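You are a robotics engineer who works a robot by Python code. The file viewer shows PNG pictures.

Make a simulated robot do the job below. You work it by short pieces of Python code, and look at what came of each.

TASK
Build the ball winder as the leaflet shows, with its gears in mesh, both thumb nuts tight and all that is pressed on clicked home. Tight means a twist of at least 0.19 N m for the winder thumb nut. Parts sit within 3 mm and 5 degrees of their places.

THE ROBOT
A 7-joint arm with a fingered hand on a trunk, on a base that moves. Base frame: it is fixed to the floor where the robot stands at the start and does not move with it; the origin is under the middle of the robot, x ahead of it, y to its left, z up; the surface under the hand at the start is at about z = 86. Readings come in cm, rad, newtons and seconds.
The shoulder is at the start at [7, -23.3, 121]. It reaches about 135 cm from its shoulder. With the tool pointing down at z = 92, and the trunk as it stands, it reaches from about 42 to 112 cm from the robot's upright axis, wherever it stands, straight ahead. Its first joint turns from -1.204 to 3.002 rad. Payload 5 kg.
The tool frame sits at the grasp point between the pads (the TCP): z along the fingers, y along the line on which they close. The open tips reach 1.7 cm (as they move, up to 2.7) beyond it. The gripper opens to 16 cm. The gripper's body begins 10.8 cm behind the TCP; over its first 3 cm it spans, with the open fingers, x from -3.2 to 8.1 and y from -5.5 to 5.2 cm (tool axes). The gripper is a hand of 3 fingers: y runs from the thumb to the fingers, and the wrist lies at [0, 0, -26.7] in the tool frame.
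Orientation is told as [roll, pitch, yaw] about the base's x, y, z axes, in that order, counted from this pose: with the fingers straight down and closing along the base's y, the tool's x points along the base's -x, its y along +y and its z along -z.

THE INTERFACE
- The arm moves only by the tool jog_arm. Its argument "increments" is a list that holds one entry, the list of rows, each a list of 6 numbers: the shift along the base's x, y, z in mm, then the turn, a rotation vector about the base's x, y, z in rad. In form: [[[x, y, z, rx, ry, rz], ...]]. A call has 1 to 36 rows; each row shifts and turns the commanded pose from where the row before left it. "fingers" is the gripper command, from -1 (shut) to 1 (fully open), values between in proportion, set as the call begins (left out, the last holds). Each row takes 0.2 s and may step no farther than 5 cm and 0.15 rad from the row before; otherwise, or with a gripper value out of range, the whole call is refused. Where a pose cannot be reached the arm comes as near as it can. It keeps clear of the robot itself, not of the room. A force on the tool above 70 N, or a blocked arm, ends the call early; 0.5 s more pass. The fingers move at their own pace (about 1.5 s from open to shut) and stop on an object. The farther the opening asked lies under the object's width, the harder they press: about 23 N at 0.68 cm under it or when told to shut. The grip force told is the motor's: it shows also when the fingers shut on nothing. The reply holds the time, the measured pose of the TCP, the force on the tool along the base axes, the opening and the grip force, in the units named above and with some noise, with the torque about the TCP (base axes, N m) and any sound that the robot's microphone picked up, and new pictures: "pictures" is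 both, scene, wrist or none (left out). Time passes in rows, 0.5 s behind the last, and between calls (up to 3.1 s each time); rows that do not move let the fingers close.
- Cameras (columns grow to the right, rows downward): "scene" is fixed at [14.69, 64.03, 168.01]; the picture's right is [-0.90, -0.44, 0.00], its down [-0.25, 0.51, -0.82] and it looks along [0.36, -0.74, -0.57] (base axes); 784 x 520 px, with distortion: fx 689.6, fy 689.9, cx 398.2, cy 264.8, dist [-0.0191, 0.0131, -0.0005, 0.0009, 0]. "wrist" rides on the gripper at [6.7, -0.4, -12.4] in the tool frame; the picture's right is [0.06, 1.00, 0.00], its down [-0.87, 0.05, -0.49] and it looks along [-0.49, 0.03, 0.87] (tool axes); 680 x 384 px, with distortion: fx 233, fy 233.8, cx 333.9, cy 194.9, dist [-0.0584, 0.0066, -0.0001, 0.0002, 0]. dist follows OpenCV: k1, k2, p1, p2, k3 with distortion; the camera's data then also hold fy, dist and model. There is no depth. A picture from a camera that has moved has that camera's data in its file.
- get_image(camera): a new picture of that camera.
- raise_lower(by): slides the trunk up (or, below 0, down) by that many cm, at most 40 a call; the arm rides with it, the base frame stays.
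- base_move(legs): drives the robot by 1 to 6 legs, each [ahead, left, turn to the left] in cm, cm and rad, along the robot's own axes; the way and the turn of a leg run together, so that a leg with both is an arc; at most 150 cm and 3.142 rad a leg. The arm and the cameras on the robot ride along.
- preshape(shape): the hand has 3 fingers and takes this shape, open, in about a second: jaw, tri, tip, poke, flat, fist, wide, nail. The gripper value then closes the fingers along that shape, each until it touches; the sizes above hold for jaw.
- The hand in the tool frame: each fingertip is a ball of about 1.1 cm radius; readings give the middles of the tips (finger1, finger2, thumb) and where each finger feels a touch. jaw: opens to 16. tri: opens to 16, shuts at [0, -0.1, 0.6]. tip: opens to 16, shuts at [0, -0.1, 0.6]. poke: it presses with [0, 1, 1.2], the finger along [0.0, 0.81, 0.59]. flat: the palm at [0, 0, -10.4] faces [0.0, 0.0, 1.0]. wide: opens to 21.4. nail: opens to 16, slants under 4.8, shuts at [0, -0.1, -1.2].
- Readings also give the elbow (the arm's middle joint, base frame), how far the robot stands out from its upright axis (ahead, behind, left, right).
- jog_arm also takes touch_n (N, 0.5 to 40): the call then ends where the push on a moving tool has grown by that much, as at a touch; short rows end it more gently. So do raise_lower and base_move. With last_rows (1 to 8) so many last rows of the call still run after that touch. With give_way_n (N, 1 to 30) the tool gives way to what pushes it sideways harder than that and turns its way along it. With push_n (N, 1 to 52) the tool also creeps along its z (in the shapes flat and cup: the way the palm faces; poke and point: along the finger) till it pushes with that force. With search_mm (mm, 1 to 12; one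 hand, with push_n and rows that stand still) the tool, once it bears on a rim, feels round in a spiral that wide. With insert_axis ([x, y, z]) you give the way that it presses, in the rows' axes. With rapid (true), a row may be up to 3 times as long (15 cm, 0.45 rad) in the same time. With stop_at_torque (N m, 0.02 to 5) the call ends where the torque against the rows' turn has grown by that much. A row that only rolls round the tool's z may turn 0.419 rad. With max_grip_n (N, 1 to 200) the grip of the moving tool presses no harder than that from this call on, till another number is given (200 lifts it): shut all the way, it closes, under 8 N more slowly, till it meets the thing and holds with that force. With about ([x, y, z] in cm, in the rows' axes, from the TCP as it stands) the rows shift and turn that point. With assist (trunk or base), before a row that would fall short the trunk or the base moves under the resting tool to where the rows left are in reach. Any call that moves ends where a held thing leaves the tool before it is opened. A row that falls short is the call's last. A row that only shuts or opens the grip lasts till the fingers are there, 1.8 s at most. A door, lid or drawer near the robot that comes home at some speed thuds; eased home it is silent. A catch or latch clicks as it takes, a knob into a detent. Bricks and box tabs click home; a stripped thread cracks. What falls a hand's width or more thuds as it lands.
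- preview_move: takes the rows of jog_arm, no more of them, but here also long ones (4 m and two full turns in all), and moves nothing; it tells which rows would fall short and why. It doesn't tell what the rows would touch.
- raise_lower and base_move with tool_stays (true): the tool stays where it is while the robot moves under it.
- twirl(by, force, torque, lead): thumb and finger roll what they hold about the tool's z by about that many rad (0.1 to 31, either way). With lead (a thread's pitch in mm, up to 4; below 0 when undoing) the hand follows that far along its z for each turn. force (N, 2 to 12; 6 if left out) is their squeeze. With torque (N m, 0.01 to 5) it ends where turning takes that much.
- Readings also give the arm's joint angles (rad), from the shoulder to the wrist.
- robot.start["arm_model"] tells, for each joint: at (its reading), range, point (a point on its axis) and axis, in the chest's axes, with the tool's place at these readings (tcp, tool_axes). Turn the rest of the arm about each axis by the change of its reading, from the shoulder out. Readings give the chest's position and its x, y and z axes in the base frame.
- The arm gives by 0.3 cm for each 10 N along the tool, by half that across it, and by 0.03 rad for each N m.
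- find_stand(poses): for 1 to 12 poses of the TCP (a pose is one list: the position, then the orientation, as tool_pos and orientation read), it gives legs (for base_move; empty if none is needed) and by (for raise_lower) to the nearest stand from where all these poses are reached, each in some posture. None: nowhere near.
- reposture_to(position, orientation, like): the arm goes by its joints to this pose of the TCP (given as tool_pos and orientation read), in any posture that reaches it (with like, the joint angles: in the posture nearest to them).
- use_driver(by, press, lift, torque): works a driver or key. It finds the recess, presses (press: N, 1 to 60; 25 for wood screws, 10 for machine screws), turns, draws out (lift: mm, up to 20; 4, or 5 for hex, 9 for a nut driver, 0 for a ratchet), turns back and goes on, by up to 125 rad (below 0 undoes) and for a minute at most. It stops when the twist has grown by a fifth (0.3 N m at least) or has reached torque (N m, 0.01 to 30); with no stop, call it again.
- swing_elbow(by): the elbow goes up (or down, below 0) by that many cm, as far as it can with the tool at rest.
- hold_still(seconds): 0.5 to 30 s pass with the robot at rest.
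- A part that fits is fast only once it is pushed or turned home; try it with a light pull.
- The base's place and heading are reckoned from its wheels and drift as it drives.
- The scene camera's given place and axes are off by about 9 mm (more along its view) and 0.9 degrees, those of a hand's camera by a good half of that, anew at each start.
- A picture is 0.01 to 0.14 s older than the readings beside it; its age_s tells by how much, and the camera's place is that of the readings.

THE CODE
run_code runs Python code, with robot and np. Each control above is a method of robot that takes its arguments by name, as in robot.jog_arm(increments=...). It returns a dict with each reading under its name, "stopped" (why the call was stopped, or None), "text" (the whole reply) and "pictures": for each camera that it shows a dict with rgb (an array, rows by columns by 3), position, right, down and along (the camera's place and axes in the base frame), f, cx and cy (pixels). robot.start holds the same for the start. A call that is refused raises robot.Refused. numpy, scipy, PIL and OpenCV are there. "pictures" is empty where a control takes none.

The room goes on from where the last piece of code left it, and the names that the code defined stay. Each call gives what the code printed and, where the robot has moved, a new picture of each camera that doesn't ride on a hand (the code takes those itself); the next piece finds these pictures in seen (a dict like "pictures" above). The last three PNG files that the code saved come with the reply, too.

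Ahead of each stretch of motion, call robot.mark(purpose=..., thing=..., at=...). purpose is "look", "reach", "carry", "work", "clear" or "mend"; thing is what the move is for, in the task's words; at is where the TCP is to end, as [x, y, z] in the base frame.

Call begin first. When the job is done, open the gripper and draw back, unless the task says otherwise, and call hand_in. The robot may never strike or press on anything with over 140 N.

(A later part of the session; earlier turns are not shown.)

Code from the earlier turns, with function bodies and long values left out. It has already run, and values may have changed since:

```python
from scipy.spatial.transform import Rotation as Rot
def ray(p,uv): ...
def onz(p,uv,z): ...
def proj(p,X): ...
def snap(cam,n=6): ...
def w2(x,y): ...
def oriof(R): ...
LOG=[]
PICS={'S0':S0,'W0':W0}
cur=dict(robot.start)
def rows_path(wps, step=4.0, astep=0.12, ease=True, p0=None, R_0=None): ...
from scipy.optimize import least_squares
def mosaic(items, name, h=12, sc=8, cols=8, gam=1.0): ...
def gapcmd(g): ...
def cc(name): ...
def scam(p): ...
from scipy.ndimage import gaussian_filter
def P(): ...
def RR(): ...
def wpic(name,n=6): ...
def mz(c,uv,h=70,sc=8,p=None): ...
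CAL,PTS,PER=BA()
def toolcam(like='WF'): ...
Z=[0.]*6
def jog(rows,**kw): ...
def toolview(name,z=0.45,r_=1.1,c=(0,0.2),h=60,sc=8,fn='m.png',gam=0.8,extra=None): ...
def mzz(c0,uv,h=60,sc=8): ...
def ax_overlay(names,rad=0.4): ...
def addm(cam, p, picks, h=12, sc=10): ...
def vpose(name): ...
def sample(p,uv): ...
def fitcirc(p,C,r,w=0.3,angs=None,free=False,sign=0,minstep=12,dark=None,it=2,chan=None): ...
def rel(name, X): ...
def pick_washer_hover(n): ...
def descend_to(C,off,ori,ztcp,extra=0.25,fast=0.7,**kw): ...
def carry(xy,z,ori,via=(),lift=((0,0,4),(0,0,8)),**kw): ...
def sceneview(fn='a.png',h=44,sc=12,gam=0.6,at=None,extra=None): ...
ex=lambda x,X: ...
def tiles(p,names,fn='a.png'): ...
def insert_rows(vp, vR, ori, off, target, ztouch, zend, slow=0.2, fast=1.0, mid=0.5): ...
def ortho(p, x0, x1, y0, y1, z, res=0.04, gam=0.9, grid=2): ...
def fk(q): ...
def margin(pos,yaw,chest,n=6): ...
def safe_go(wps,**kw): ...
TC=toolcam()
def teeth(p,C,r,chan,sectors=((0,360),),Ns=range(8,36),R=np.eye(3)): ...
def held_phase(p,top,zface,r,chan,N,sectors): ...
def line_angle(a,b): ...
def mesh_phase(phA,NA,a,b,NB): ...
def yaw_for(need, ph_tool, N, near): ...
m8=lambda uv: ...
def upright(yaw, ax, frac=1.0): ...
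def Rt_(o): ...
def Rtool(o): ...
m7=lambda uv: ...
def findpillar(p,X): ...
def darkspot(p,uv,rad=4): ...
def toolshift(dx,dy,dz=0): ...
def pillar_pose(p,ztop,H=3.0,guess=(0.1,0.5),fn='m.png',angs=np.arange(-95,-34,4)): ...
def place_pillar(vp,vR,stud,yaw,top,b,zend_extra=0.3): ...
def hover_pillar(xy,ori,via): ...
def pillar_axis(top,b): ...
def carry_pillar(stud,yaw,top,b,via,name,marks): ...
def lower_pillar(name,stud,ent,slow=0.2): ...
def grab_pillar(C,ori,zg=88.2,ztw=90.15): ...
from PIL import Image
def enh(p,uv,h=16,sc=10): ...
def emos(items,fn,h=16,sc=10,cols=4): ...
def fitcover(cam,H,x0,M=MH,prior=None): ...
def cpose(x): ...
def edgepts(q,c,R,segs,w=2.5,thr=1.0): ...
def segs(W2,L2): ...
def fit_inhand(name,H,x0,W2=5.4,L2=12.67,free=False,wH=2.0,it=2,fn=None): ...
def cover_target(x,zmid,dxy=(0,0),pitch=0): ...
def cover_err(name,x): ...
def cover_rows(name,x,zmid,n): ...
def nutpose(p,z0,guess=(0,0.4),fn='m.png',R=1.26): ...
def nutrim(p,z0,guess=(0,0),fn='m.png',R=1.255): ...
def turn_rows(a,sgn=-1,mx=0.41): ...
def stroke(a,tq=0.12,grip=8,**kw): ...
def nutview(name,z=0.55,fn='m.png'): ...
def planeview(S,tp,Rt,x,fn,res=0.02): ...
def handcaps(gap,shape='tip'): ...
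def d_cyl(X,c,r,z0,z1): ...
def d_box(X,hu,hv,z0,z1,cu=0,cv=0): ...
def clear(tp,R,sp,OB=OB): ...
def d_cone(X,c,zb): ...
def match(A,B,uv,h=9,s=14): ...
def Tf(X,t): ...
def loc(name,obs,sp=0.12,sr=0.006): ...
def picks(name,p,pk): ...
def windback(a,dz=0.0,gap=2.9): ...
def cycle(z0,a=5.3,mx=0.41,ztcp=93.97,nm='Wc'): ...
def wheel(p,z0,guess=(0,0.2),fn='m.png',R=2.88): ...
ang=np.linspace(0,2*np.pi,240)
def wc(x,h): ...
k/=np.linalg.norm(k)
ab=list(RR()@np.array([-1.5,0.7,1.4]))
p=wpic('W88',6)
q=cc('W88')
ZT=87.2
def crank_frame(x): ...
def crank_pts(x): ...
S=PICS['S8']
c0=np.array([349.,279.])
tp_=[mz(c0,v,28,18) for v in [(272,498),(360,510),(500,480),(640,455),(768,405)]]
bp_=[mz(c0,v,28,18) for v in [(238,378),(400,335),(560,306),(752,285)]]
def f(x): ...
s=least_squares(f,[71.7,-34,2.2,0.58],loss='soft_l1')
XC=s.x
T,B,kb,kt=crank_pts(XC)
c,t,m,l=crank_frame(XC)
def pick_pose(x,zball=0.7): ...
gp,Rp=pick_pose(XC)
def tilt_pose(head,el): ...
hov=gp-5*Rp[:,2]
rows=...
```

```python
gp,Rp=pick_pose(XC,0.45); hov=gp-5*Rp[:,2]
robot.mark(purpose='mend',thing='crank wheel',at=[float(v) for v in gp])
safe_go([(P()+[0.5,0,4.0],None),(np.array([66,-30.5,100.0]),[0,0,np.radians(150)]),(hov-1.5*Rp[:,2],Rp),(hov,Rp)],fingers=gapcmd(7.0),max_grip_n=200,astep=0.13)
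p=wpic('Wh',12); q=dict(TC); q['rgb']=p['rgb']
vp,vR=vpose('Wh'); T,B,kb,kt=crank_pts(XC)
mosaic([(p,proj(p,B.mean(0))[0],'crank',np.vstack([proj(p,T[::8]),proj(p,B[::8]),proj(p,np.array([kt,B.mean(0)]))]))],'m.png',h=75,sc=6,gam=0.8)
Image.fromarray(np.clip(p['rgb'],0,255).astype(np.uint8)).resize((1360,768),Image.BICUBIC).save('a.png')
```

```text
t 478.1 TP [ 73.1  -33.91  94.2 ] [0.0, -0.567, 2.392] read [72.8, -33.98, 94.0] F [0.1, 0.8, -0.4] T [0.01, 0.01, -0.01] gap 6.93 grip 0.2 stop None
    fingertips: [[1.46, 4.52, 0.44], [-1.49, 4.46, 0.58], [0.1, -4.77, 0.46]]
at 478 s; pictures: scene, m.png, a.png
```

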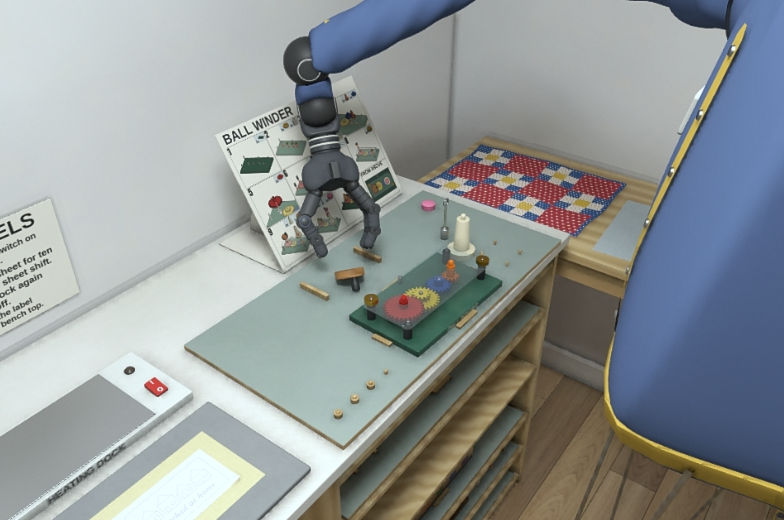

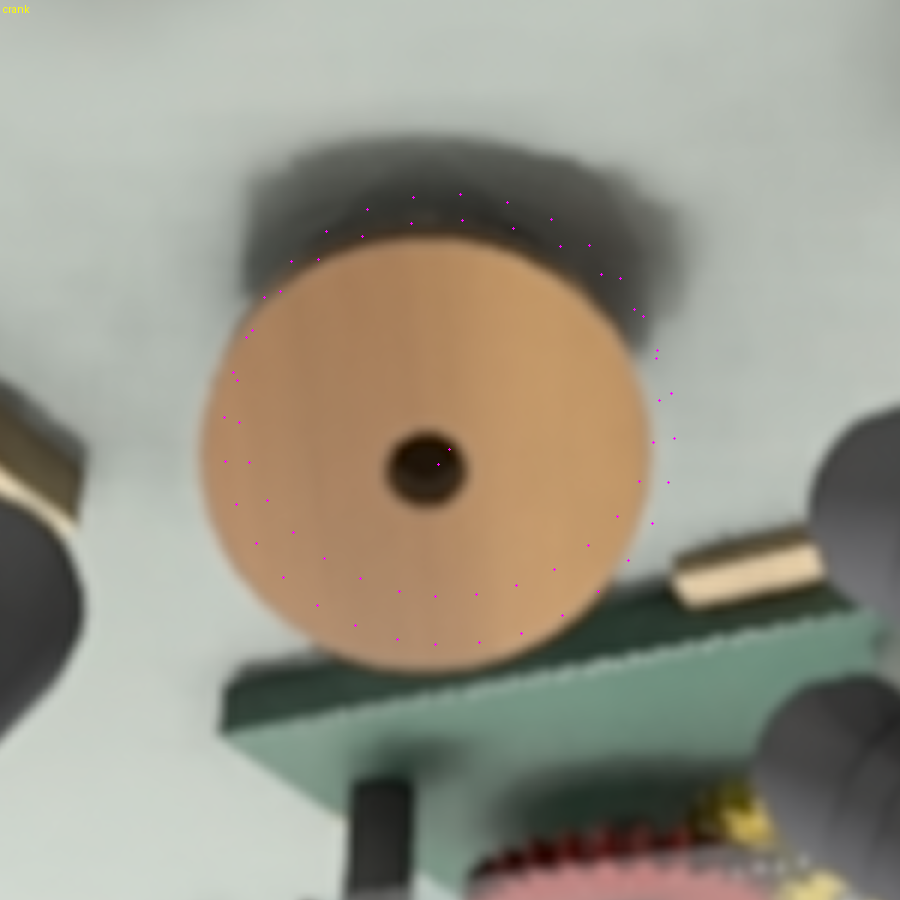

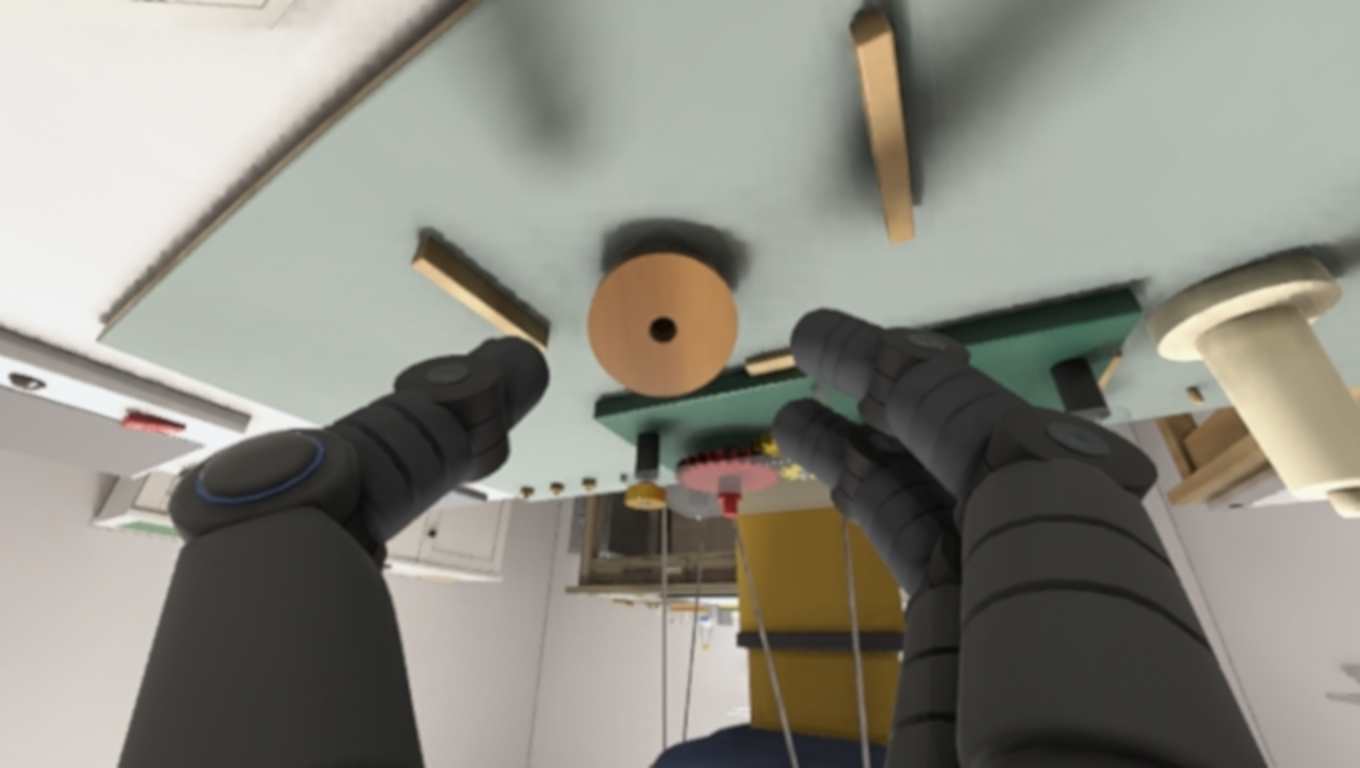

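```python
def face_edge(p,Cw,R,r=2.88,w=0.5,angs=np.arange(0,360,6)):
    out=[]
    for a in np.radians(angs):
        dv=R[:,0]*np.cos(a)+R[:,1]*np.sin(a); rs=np.arange(r-w,r+w,0.02); U=proj(p,Cw+rs[:,None]*dv); c_=sample(p,U)@np.array([1,0,-1.])
        g_=-gaussian_filter(c_,2,order=1,mode='nearest'); i=int(np.argmax(g_))
        if 2<i<len(rs)-3 and g_[i]>1.0: out.append(U[i])
    return np.array(out)
T,B,kb,kt=crank_pts(XC); c,t,m,l=crank_frame(XC)
uvb=darkspot(p,mz(proj(p,B.mean(0))[0],(427,470),75,6),rad=8); d=ray(p,uvb); Bc=B.mean(0); Bc=p['position']+d*((Bc-p['position'])@m)/(d@m)
E=face_edge(p,Bc,np.stack([t,l],1)); print(len(E))
ang=np.linspace(0,2*np.pi,720)
def f2(x):
    T,B,kb,kt=crank_pts(x[:4]); sh=np.array([x[4],x[5],x[6]]); U=proj(p,B+sh)
    return np.r_[f(x[:4])*1.0,[np.linalg.norm(U-u,axis=1).min() for u in E],(proj(p,B.mean(0)+sh)[0]-uvb)*3,sh/0.3]
s=least_squares(f2,[*XC,0,0,0],loss='soft_l1'); print(s.x[:2],np.degrees(s.x[2:4]),s.x[4:],np.median(s.fun[16:16+len(E)]))
XC2=s.x[:4].copy(); sh=s.x[4:]
gp2,Rp2=pick_pose(XC2,0.5); gp2=gp2+sh; print(gp2,vp,vR.T@(gp2-vp))
T,B,kb,kt=crank_pts(XC2); mosaic([(p,uvb,'crank',np.vstack([proj(p,B[::24]+sh),proj(p,T[::24]+sh)]))],'m.png',h=60,sc=7,gam=0.8)
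```

```text
60
[ 72.12 -33.21] [137.52  34.69] [0.17 0.11 0.22] 0.20568481832379013
[ 71.28 -31.93  90.22] [ 73.1  -33.91  94.2 ] [-0.13 -0.22  4.79]
at 478 s; pictures: m.png
```

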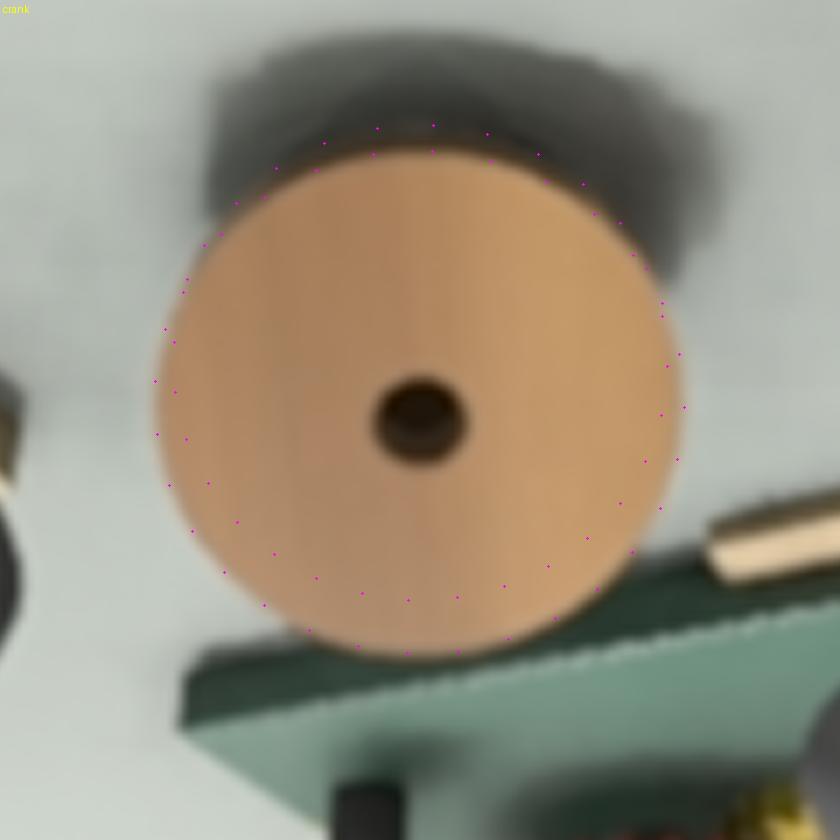

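```python
d=(gp2-vp)*10; rot=Rot.from_matrix(Rp2@vR.T).as_rotvec(); dz=Rp2[:,2]*(d@Rp2[:,2]); dl=d-dz
fr=[0.22,0.22,0.22,0.16,0.08,0.05,0.05]
rows=[[*(dz*f_+dl*0.5*(i<2)),*(rot*0.5*(i<2))] for i,f_ in enumerate(fr)]
r=jog(rows,touch_n=2.2)
p=wpic('Wref',10); C=wheel(p,0.05,guess=(0,0.18))
```

```text
t 481.4 TP [ 71.09 -31.91  90.15] [-0.003, -0.598, 2.395] read [71.03, -32.12, 90.08] F [0.4, 0.6, -0.1] T [-0.01, 0.0, 0.01] gap 6.93 grip 0.1 stop None
    fingertips: [[1.46, 4.52, 0.44], [-1.49, 4.46, 0.58], [0.1, -4.77, 0.46]]
rim [0.01 0.18 0.05] 2.862 53 0.012 z by size 0.12 [-0.04  0.19  0.12]
at 481 s; pictures: scene, m.png
```

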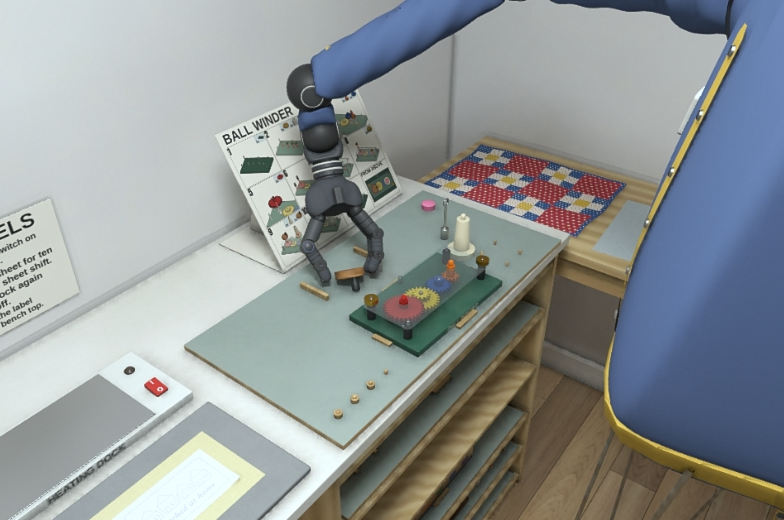

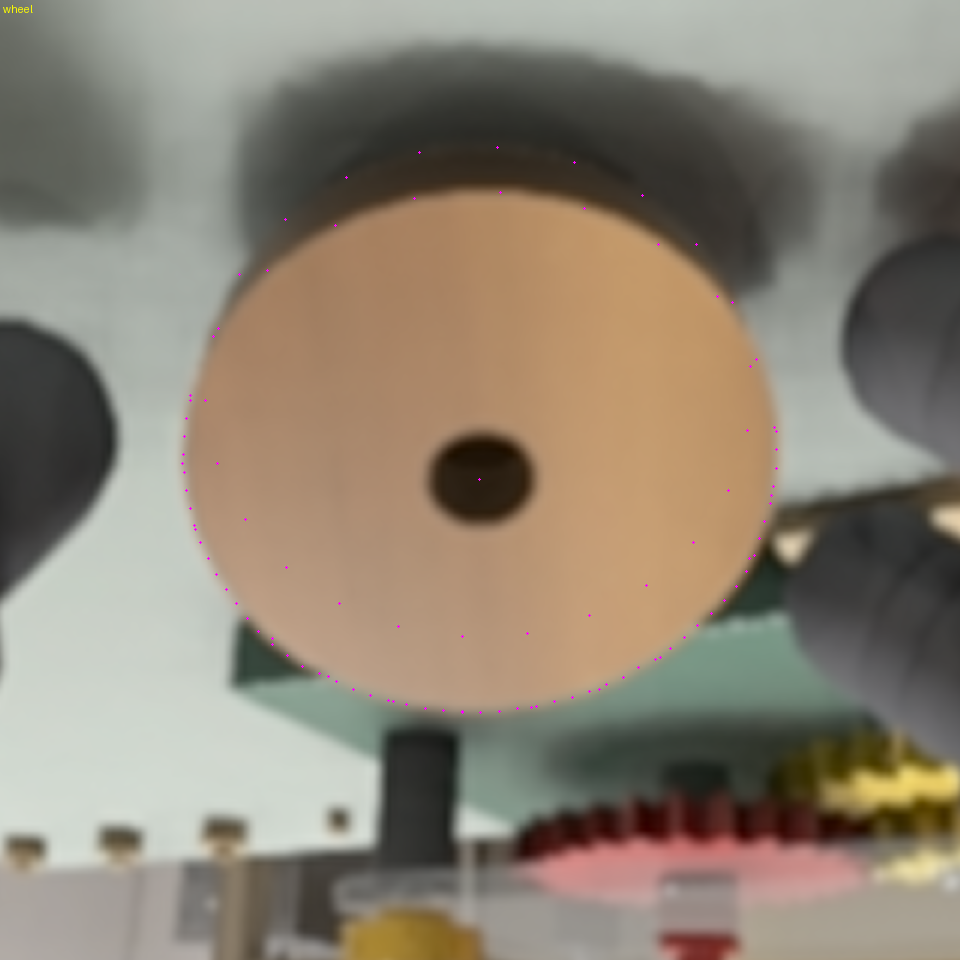

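```python
r=jog([Z,Z],fingers=-1,max_grip_n=8); assert r['grasp_force']>4
r=jog([[0,0,4,0,0,0],[0,0,8,0,0,0]])
p=wpic('W89',10); C=wheel(p,0.08,guess=(0,0.18))
spj=handcaps(5.1); spj=np.vstack([spj,[[-1.93,0.18,3.7,0.7],[-4.2,0,-14,1.2],[0,0,-20,4],[0,0,-26.7,4.5]]])
def path_low(wps,step=4.0,astep=0.13):
    rows=rows_path(wps,step,astep); pp,Rq=P().copy(),RR().copy(); lo=[]
    for r_ in rows:
        pp=pp+np.array(r_[:3])/10; Rq=Rot.from_rotvec(r_[3:]).as_matrix()@Rq; X=pp+spj[:,:3]@Rq.T
        lo.append((round(float((X[:,2]-spj[:,3]).min()),1),round(float((d_box(X,8,13.5,87,93.4)-spj[:,3]).min()),1)))
    return rows,lo
for hd in (0,-8,8):
    Rf=tilt_pose(np.radians(hd),np.radians(60)); gF=np.array([69.5,-12,87.17+4.34])
    wps=[(P()+[0,0.5,3.5],None),(np.array([71,-24,96.5]),[0,0,np.radians(160)]),(gF+[0,-1,3.0],Rf),(gF+[0,0,0.9],Rf)]
    rows,lo=path_low(wps); print(hd,len(rows),robot.preview_move(increments=[rows])['text'][:260].replace('\n',' | ')); print(lo)
```

```text
t 483.1 TP [ 71.07 -31.91  90.14] [-0.002, -0.598, 2.395] read [71.03, -32.11, 90.07] F [-0.8, -0.9, -0.4] T [0.0, 0.0, -0.01] gap 4.73 grip 8.0 stop None
    mean force: [0.08, -0.19, 0.18]
    fingertips: [[1.44, 3.38, 0.63], [-1.46, 3.53, 0.61], [0.04, -3.46, 0.49]]
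    touch: [[1.05, 2.74, 0.58], [-1.38, 2.68, 0.64], [-0.14, -2.58, 0.59]]
t 484.1 TP [ 71.2  -32.1   91.34] [-0.001, -0.599, 2.395] read [71.07, -32.23, 91.29] F [-0.1, 0.0, 0.2] T [0.0, 0.0, -0.01] gap 4.7 grip 8.3 stop None
    fingertips: [[1.44, 3.38, 0.63], [-1.58, 3.52, 0.69], [0.04, -3.46, 0.49]]
    touch: [[1.14, 2.69, 0.62], [-1.32, 2.73, 0.59], [-0.16, -2.55, 0.62]]
rim [-0.12  0.23  0.08] 2.812 51 0.022 z by size 0.36 [-0.28  0.24  0.36]
0 17 every row is in reach | fingertips at the last pose, as now bent (base frame): [[70.7, -15.5, 93.3], [69.2, -15.6, 90.7], [69.8, -8.6, 92.1]]
[(90.2, 4.5), (92.1, 4.4), (92.1, 4.2), (92.0, 4.1), (92.0, 4.0), (92.0, 3.9), (92.1, 3.9), (91.7, 3.9), (91.3, 3.6), (91.0, 3.2), (90.7, 2.6), (90.5, 2.1), (90.4, 1.6), (90.3, 1.4), (90.3, 1.4), (89.6, 0.9), (88.2, 0.9)]
-8 17 would fall short: row 16 (row 16: joint 3, 5 at its end (1 is at the shoulder); short by 1.6 cm and 0.105 rad; another posture of the arm reaches the last pose; with assist the robot looks for a place from which the rows are in reach) | fingertips at the last po
[(90.2, 4.5), (92.1, 4.4), (92.1, 4.2), (92.0, 4.1), (92.0, 4.0), (92.0, 3.9), (92.1, 3.9), (91.8, 3.9), (91.4, 3.6), (91.0, 3.2), (90.8, 2.5), (90.5, 1.9), (90.4, 1.3), (90.3, 1.1), (90.3, 1.5), (89.6, 1.3), (88.2, 1.5)]
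8 17 would fall short: row 16 (row 16: joint 3, 7 at its end (1 is at the shoulder); short by 1.3 cm and 0.105 rad; another posture of the arm reaches the last pose; with assist the robot looks for a place from which the rows are in reach) | fingertips at the last po
[(90.3, 4.5), (92.1, 4.4), (92.1, 4.2), (92.0, 4.0), (92.0, 4.0), (92.0, 3.9), (92.1, 3.9), (91.7, 3.9), (91.3, 3.7), (91.0, 3.3), (90.7, 2.8), (90.5, 2.3), (90.4, 2.0), (90.3, 1.8), (90.3, 1.5), (89.6, 0.6), (88.2, 0.4)]
at 484 s; pictures: scene, m.png
```

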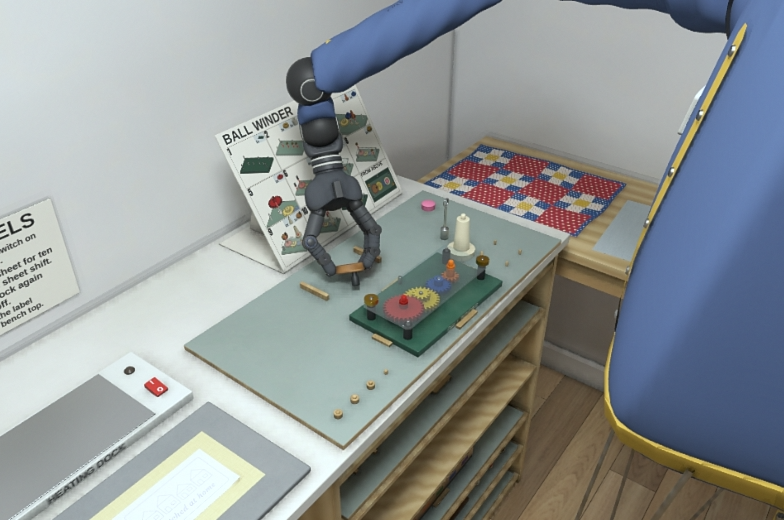

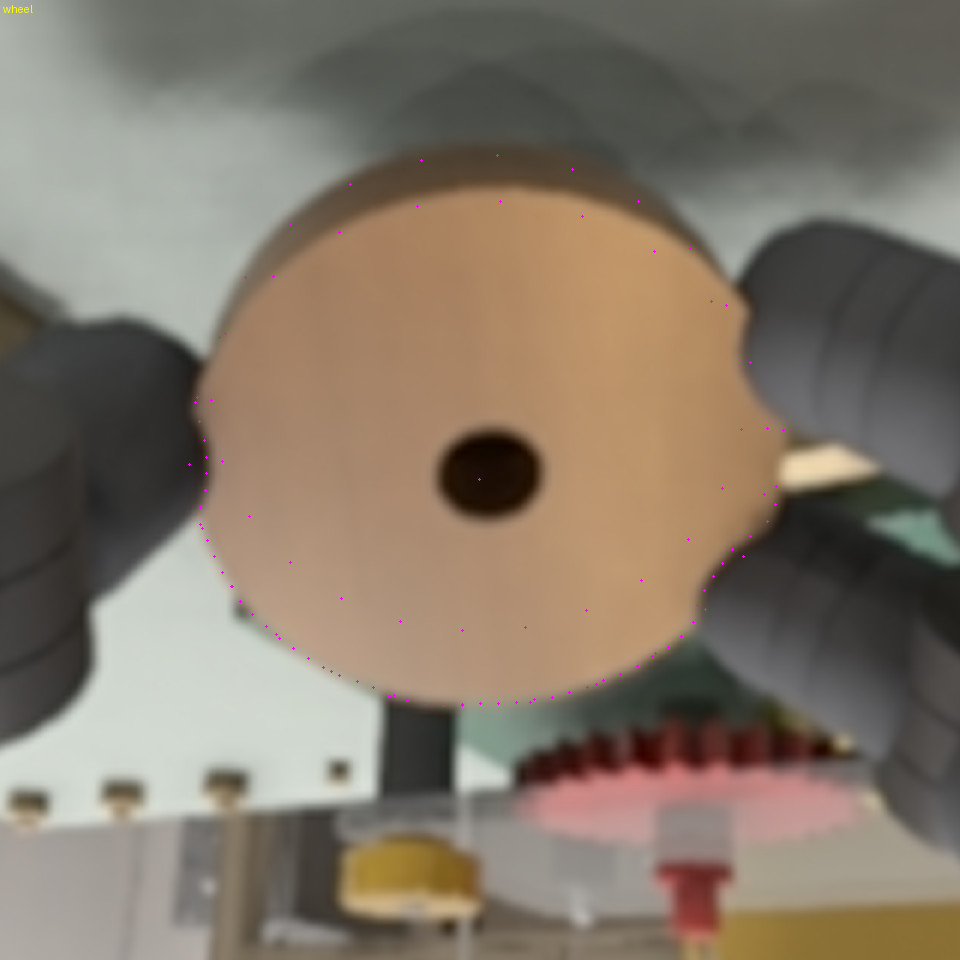

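```python
def flipwps(hd,el,xy):
    Rf=tilt_pose(np.radians(hd),np.radians(el)); gF=np.array([*xy,87.17+2.58*np.sin(np.radians(el))+4.2*np.cos(np.radians(el))])
    return [(P()+[0,0.5,3.5],None),(np.array([71,-23,96.8]),[0,0,np.radians(150+hd*0.7)]),(gF+[0,-0.5,3.0],Rf),(gF+[0,0,0.9],Rf)],Rf,gF
for el in (56,62):
  for hd in (-20,-10,0,10,20,35,50,70):
    wps,Rf,gF=flipwps(hd,el,(70,-9.5)); rows,lo=path_low(wps+[(gF-[0,0,0.5],Rf)]); tx=robot.preview_move(increments=[rows])['text']
    print(el,hd,len(rows),min(x[1] for x in lo),tx[:120].split('\n')[0])
```

```text
56 -20 16 1.9 would fall short: row 15 (row 15: joint 3, 5 at its end (1 is at the shoulder); short by 2.4 cm and 0.07 rad; another po
56 -10 16 1.9 would fall short: row 15 (row 15: joint 3, 5 at its end (1 is at the shoulder); short by 1.2 cm and 0.035 rad; another p
56 0 17 2.1 every row is in reach
56 10 17 2.5 every row is in reach
56 20 18 2.8 would fall short: row 17 (row 17: joint 3, 7 at its end (1 is at the shoulder); short by 2.0 cm and 0.052 rad; another p
56 35 19 1.7 would fall short: row 17, 18 (row 17: joint 3, 7 at its end (1 is at the shoulder); short by 0.7 cm and 0.087 rad; anoth
56 50 21 0.9 would fall short: row 18, 19, 20 (row 18: joint 3, 7 at its end (1 is at the shoulder); short by 0.5 cm and 0.087 rad; a
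56 70 23 1.0 would fall short: row 19, 20, 21, 22 (row 19: joint 3, 7 at its end (1 is at the shoulder); short by 1.1 cm and 0.122 ra
62 -20 17 1.7 would fall short: row 15, 16 (row 15: joint 3, 5 at its end (1 is at the shoulder); short by 1.5 cm and 0.122 rad; anoth
62 -10 17 1.6 would fall short: row 15, 16 (row 15: joint 3, 5 at its end (1 is at the shoulder); short by 1.1 cm and 0.105 rad; anoth
62 0 18 1.8 every row is in reach
62 10 18 2.2 would fall short: row 16, 17 (row 16: joint 3, 7 at its end (1 is at the shoulder); short by 0.6 cm and 0.07 rad; anothe
62 20 19 2.1 would fall short: row 17, 18 (row 17: joint 3, 7 at its end (1 is at the shoulder); short by 1.1 cm and 0.105 rad; anoth
62 35 20 0.6 would fall short: row 17, 18, 19 (row 17: joint 3, 7 at its end (1 is at the shoulder); short by 0.6 cm and 0.07 rad; an
62 50 21 -0.8 would fall short: row 18, 19, 20 (row 18: joint 3, 7 at its end (1 is at the shoulder); short by 1.1 cm and 0.122 rad; a
62 70 23 -0.5 would fall short: row 18, 19, 20, 21, 22 (row 18: joint 3, 7 at its end (1 is at the shoulder); short by 0.7 cm and 0.10
at 484 s; pictures: scene
```

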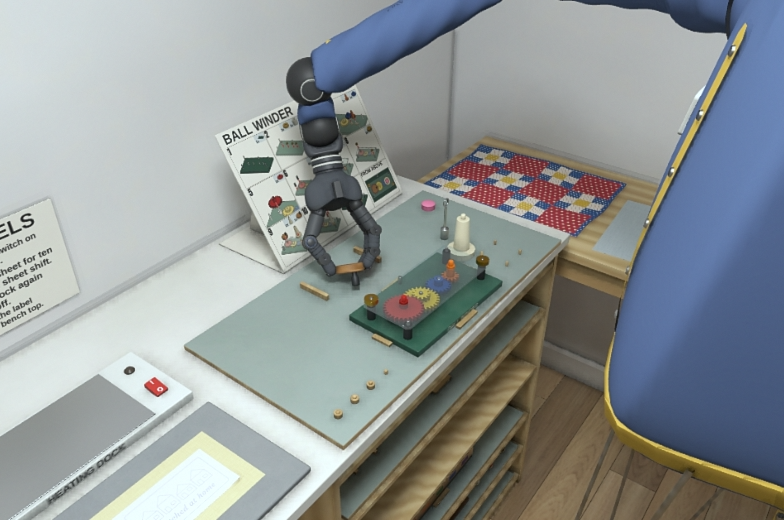

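```python
print(P(), cur['orientation'] if 'orientation' in cur else None)
for k,v in cur.items():
    if k not in ('text','pictures'): print(k, v)
```

```text
[ 71.2  -32.1   91.34] [0.001, -0.598, 2.396]
stopped None
clock 484.1
tool_pos [71.07, -32.23, 91.29]
orientation [0.001, -0.598, 2.396]
contact_force [-0.1, 0.0, 0.2]
torque [0.0, 0.0, -0.01]
finger_gap 4.7
grasp_force 8.3
shape jaw
fingertips [[1.44, 3.38, 0.63], [-1.58, 3.52, 0.69], [0.04, -3.46, 0.49]]
touch [[1.14, 2.69, 0.62], [-1.32, 2.73, 0.59], [-0.16, -2.55, 0.62]]
joint angles [1.463, 0.749, -2.011, 1.353, -1.183, 0.607, -1.808]
elbow [50.07, -59.08, 144.15]
joints allow a turn about the tool's z of [4.887, -1.396]
trunk travel left (down, up) [-89.2, 4.8]
robot x, y, heading [-0.21, -0.41, 0.002]
stands out [90.0, 28.0, 28.0, 69.4]
chest position [0.75, -0.74, 150.47]
chest axes [[1.0, 0.0, -0.005], [0.0, 1.0, 0.0047], [0.005, -0.0047, 1.0]]
at 484 s; pictures: none, as the robot has not moved
```

```python
for hd,el in [(0,56),(2,57),(3,58),(0,60),(0,62),(10,56),(5,60)]:
    wps,Rf,gF=flipwps(hd,el,(70,-9.5))
    t=robot.preview_move(increments=[rows_path(wps,4.0,0.13)])['text']
    print(hd,el,gF.round(2),t[:150])
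```

```text
0 56 [70.   -9.5  91.66] every row is in reach
fingertips at the last pose, as now bent (base frame): [[71.2, -13.0, 93.4], [69.6, -13.1, 90.9], [70.3, -6.1, 92.2]]
2 57 [70.   -9.5  91.62] every row is in reach
fingertips at the last pose, as now bent (base frame): [[71.3, -13.0, 93.4], [69.8, -13.2, 90.8], [70.2, -6.1, 92.2]]
3 58 [70.   -9.5  91.58] every row is in reach
fingertips at the last pose, as now bent (base frame): [[71.4, -12.9, 93.4], [69.9, -13.1, 90.8], [70.1, -6.1, 92.2]]
0 60 [70.  -9.5 91.5] every row is in reach
fingertips at the last pose, as now bent (base frame): [[71.1, -13.0, 93.3], [69.7, -13.1, 90.7], [70.3, -6.1, 92.0]]
0 62 [70.   -9.5  91.42] every row is in reach
fingertips at the last pose, as now bent (base frame): [[71.1, -13.0, 93.3], [69.8, -13.1, 90.6], [70.3, -6.1, 92.0]]
10 56 [70.   -9.5  91.66] every row is in reach
fingertips at the last pose, as now bent (base frame): [[71.8, -12.7, 93.4], [70.2, -13.1, 90.9], [69.7, -6.1, 92.2]]
5 60 [70.  -9.5 91.5] would fall short: row 16 (row 16: joint 3 at its end (1 is at the shoulder); short by 1.3 cm and 0.087 rad; another posture of the arm reaches the las
at 484 s; pictures: scene
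```

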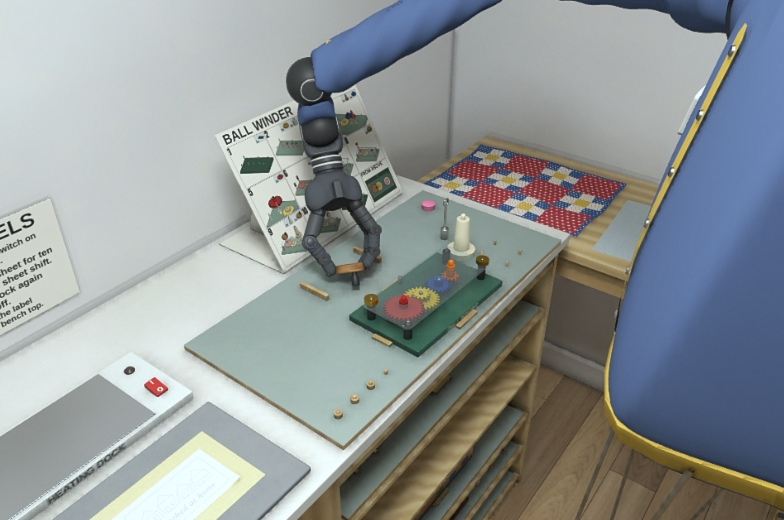

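```python
for hd,el in [(0,58),(0,60),(0,62)]:
    wps,Rf,gF=flipwps(hd,el,(70,-9.5))
    print(hd,el,robot.preview_move(increments=[rows_path(wps+[(gF+[0,0,-0.5],Rf)],4.0,0.13)])['text'][:200])
wps,Rf,gF=flipwps(0,60,(70,-9.5))
# lowest points of the crank along the path
rows=rows_path(wps,4.0,0.13); p=P().copy(); R=RR().copy()
pts=np.array([[-1.93,0.2,4.2],[-2.58,0.2,4.2],[-2.88,0.2,1.5],[2.88,0.2,1.5]])
for r in rows:
    p=p+np.array(r[:3])/10; R=Rot.from_rotvec(r[3:]).as_matrix()@R
    w=p+pts@R.T; hc=handcaps(4.7); hw=p+hc[:,:3]@R.T
    print(p.round(1),'crank low',w[np.argmin(w[:,2])].round(1),'hand low',(hw[:,2]-hc[:,3]).min().round(1),'nut clr',(np.linalg.norm(hw-np.array([60.8,-22.2,92.5]),axis=1)-hc[:,3]-1.5).min().round(1))
```

```text
0 58 every row is in reach
fingertips at the last pose, as now bent (base frame): [[71.2, -13.0, 92.0], [69.7, -13.1, 89.4], [70.3, -6.1, 90.7]]
0 60 every row is in reach
fingertips at the last pose, as now bent (base frame): [[71.2, -13.0, 92.0], [69.7, -13.1, 89.3], [70.3, -6.1, 90.7]]
0 62 every row is in reach
fingertips at the last pose, as now bent (base frame): [[71.1, -13.0, 91.9], [69.8, -13.1, 89.2], [70.3, -6.1, 90.6]]
[ 71.2 -31.9  92.9] crank low [ 72.2 -33.1  90. ] hand low 90.6 nut clr 10.7
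[ 71.2 -30.8  95. ] crank low [ 72.3 -32.   92.3] hand low 92.8 nut clr 10.1
[ 71.1 -29.1  95.4] crank low [ 68.3 -27.   92.4] hand low 93.3 nut clr 8.9
[ 71.1 -27.4  95.8] crank low [ 68.5 -25.7  92.4] hand low 93.8 nut clr 7.9
[ 71.1 -25.7  96.2] crank low [ 68.8 -24.3  92.4] hand low 94.3 nut clr 7.1
[ 71.  -24.   96.6] crank low [ 69.  -23.   92.5] hand low 94.9 nut clr 6.4
[ 71.  -22.4  96.7] crank low [ 68.8 -21.4  92.4] hand low 95.0 nut clr 6.0
[ 70.8 -21.   96.5] crank low [ 69.1 -20.2  91.9] hand low 94.6 nut clr 5.6
[ 70.7 -19.6  96.2] crank low [ 69.5 -19.   91.5] hand low 94.1 nut clr 5.0
[ 70.6 -18.2  96. ] crank low [ 69.9 -17.8  91.1] hand low 93.7 nut clr 4.6
[ 70.5 -16.8  95.7] crank low [ 70.3 -16.6  90.8] hand low 93.3 nut clr 4.5
[ 70.4 -15.4  95.5] crank low [ 70.7 -15.3  90.5] hand low 92.9 nut clr 4.3
[ 70.3 -14.   95.2] crank low [ 71.2 -14.   90.4] hand low 92.6 nut clr 3.9
[ 70.2 -12.6  95. ] crank low [ 71.6 -12.7  90.2] hand low 92.4 nut clr 3.9
[ 70.1 -11.2  94.7] crank low [ 72.  -11.4  90.2] hand low 92.1 nut clr 4.2
[70.  -9.9 93.9] crank low [ 72.3 -10.1  89.6] hand low 91.4 nut clr 4.6
[70.  -9.5 92.4] crank low [72.3 -9.7 88.1] hand low 89.9 nut clr 4.5
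at 484 s; pictures: scene
```

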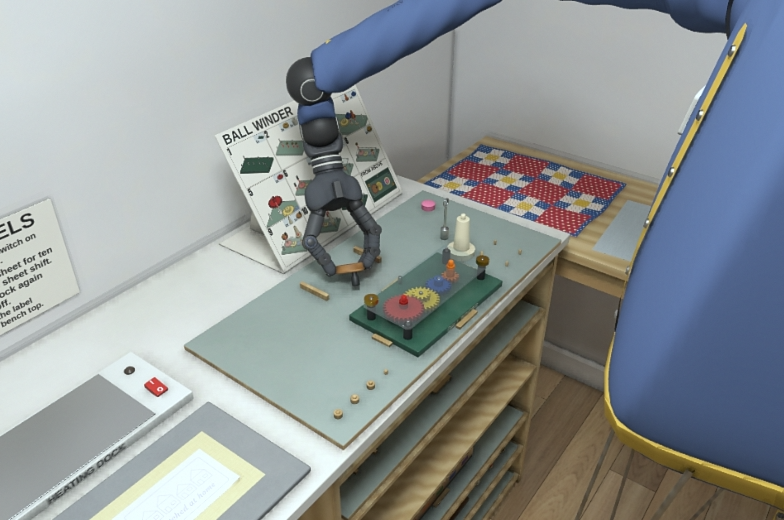

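```python
robot.mark(purpose='mend',thing='crank',at=[float(x) for x in gF])
r=safe_go(wps,astep=0.13)
print(cur['joint angles'],cur['elbow'],cur['fingertips'],cur['touch'])
S=sceneview('a.png',h=60,sc=8)
p=wpic('Wf1'); Image.fromarray(np.clip(p['rgb'],0,255).astype(np.uint8)).resize((1360,768),Image.LANCZOS).save('b.png')
```

```text
t 488.0 TP [70.07 -9.44 92.22] [0.003, 1.044, -3.139] read [69.97, -9.45, 92.31] F [0.4, 0.1, -0.1] T [0.02, 0.0, 0.01] gap 4.7 grip 7.7 stop None
    fingertips: [[1.44, 3.38, 0.63], [-1.58, 3.52, 0.69], [0.04, -3.46, 0.49]]
    touch: [[1.13, 2.76, 0.56], [-1.31, 2.74, 0.61], [-0.2, -2.6, 0.44]]
[1.408, 0.365, -2.293, 2.051, -1.107, -1.52, -1.372] [59.58, -40.83, 139.1] [[1.44, 3.38, 0.63], [-1.58, 3.52, 0.69], [0.04, -3.46, 0.49]] [[1.13, 2.76, 0.56], [-1.31, 2.74, 0.61], [-0.2, -2.6, 0.44]]
at 488 s; pictures: scene, a.png, b.png
```

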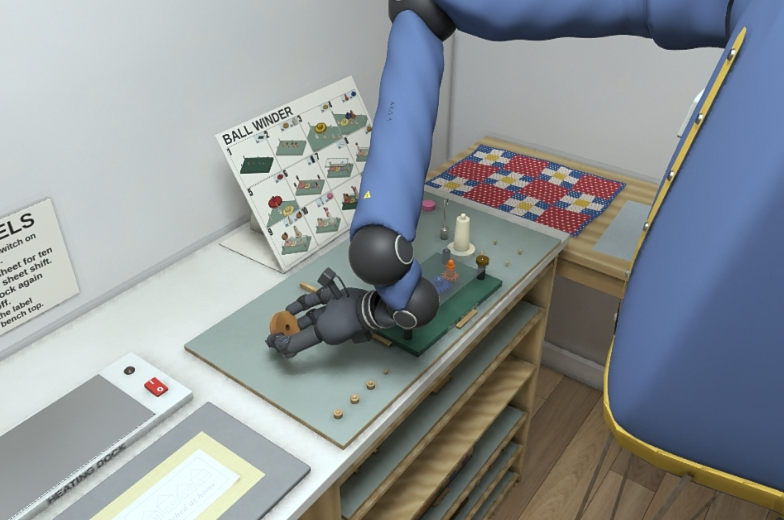

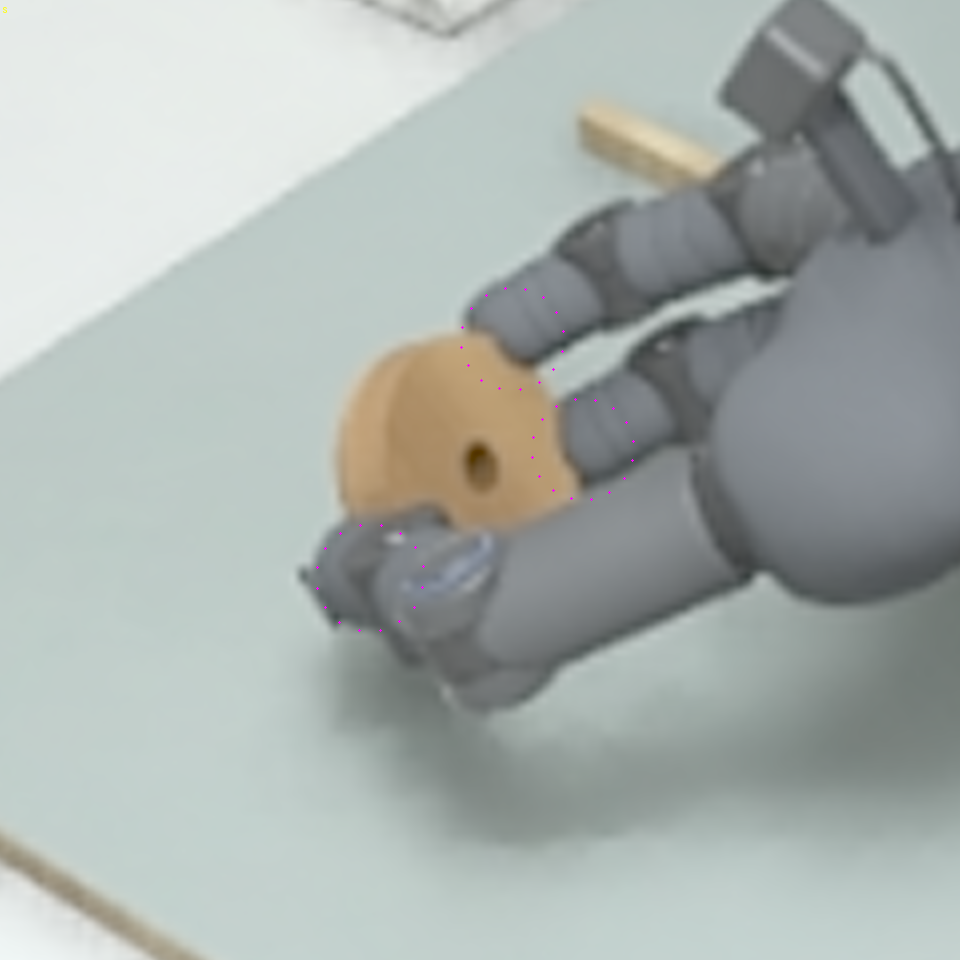

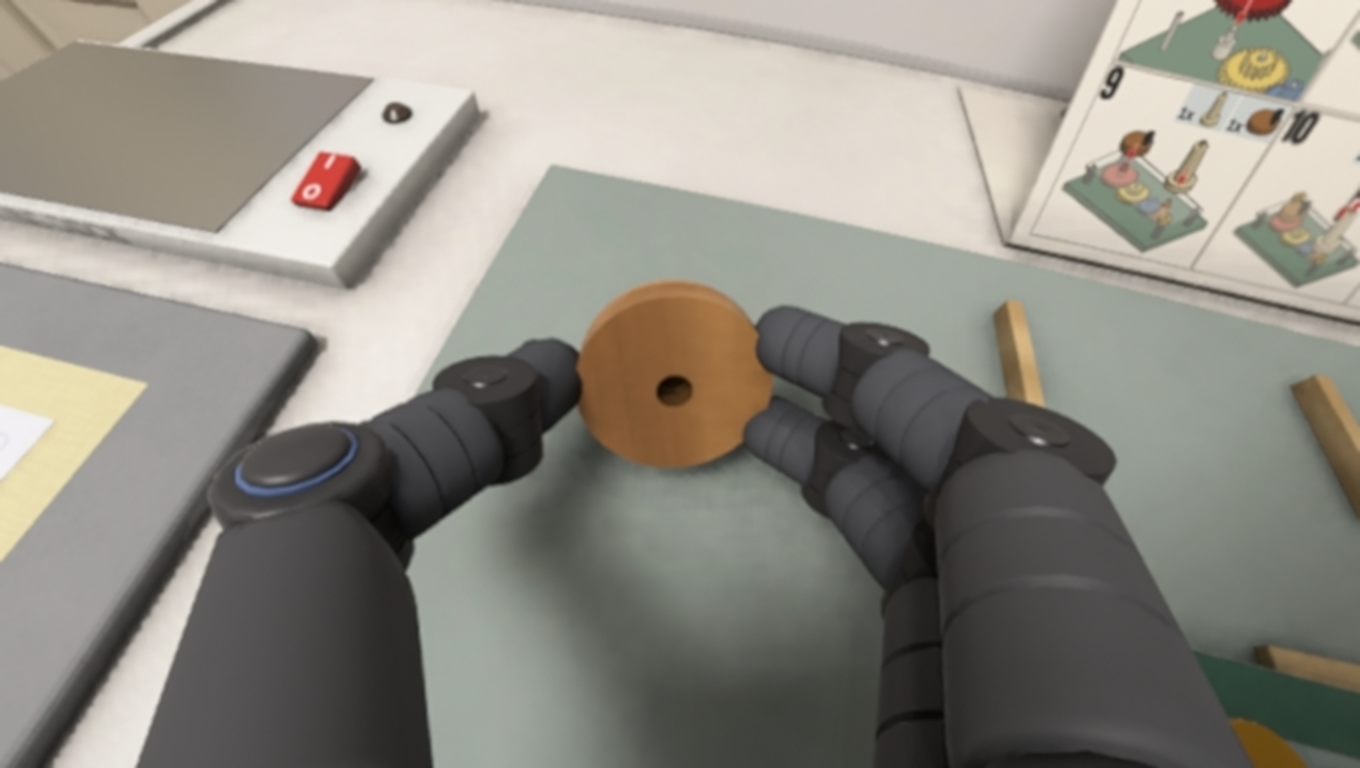

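```python
r=jog([[0,0,-2.5,0,0,0]]*5,touch_n=1.5)
print(cur['fingertips'],cur['touch'])
S=sceneview('a.png',h=60,sc=8)
```

```text
t 489.4 TP [70.08 -9.4  91.67] [0.001, 1.042, -3.141] read [69.88, -9.61, 91.69] F [-0.2, 0.3, -0.7] T [0.0, -0.01, -0.01] gap 4.7 grip 8.2 stop stopped in row 5: the force on the tool changed by as much as was asked; the commanded pose now lies on the row's line, as far along as the tool got
    fingertips: [[1.44, 3.38, 0.63], [-1.58, 3.52, 0.69], [0.04, -3.46, 0.49]]
    touch: [[1.06, 2.64, 0.58], [-1.32, 2.68, 0.55], [-0.28, -2.67, 0.54]]
    stopped in row 5: the force on the tool changed by as much as was asked; the commanded pose now lies on the row's line, as far along as the tool got
[[1.44, 3.38, 0.63], [-1.58, 3.52, 0.69], [0.04, -3.46, 0.49]] [[1.06, 2.64, 0.58], [-1.32, 2.68, 0.55], [-0.28, -2.67, 0.54]]
at 489 s; pictures: scene, a.png
```

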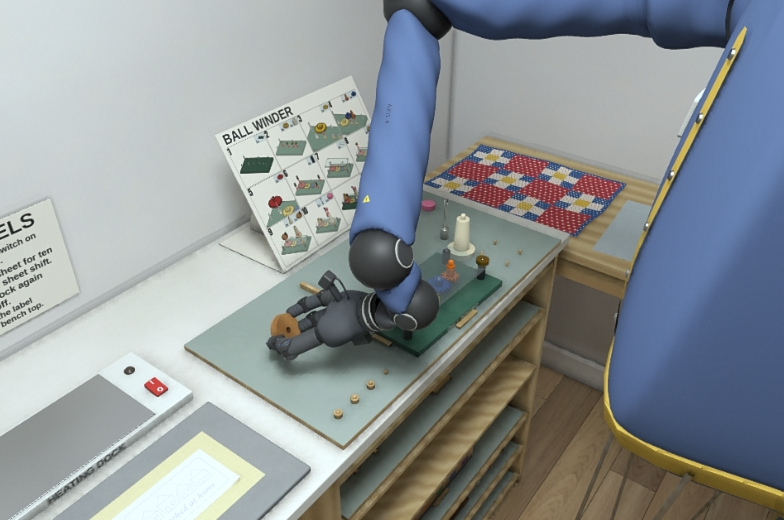

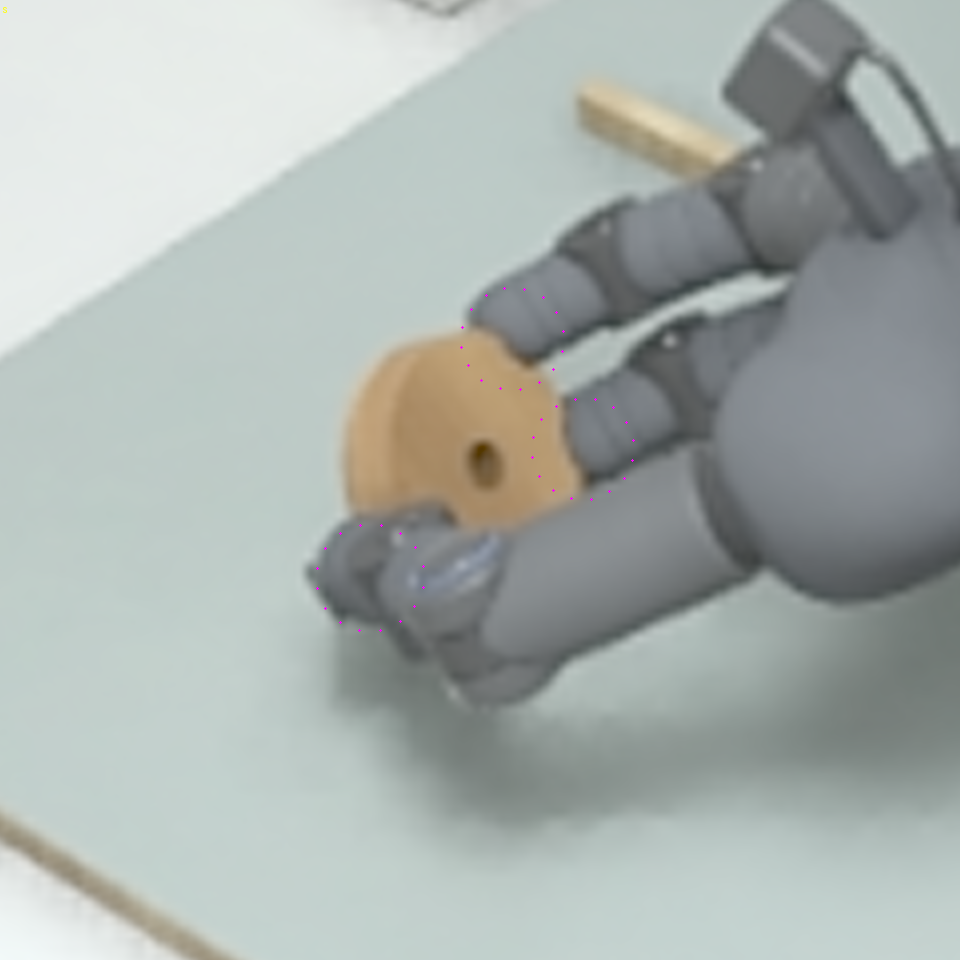

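```python
r=jog([[0,0,0,0,0,0]]*3,fingers=gapcmd(8.0),max_grip_n=200)
print(r['text'])
S=sceneview('a.png',h=70,sc=7)
p=wpic('Wf2'); Image.fromarray(np.clip(p['rgb'],0,255).astype(np.uint8)).resize((1360,768),Image.LANCZOS).save('b.png')
```

```text
t 491.7 TP [70.01 -9.49 91.73] [0.002, 1.04, 3.141] read [69.89, -9.42, 91.71] F [-0.4, 0.1, -0.2] T [0.01, 0.0, -0.01] gap 7.89 grip 0.0 stop None
    mean force: [-0.01, 0.16, 0.05]
    fingertips: [[1.55, 5.0, 0.56], [-1.41, 5.01, 0.57], [0.06, -5.02, 0.48]]
clock: 491.7
tool_pos: [69.89, -9.42, 91.71]
orientation: [0.007, 1.043, -3.138]
contact_force: [-0.4, 0.1, -0.2]
mean force: [-0.01, 0.16, 0.05]
torque: [0.01, 0.0, -0.01]
finger_gap: 7.89
grasp_force: 0.0
shape: jaw
fingertips: [[1.55, 5.0, 0.56], [-1.41, 5.01, 0.57], [0.06, -5.02, 0.48]]
joint angles: [1.41, 0.353, -2.309, 2.042, -1.101, -1.515, -1.36]
elbow: [59.38, -40.06, 139.22]
joints allow a turn about the tool's z of: [5.236, -1.92]
trunk travel left (down, up): [-89.2, 4.8]
robot x, y, heading: [-0.21, -0.41, 0.002]
stands out: [73.0, 28.0, 28.0, 49.7]
chest position: [0.69, -0.39, 150.21]
chest axes: [[1.0, 0.0, -0.0044], [0.0, 1.0, 0.0029], [0.0044, -0.0029, 1.0]]
at 492 s; pictures: scene, a.png, b.png
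```

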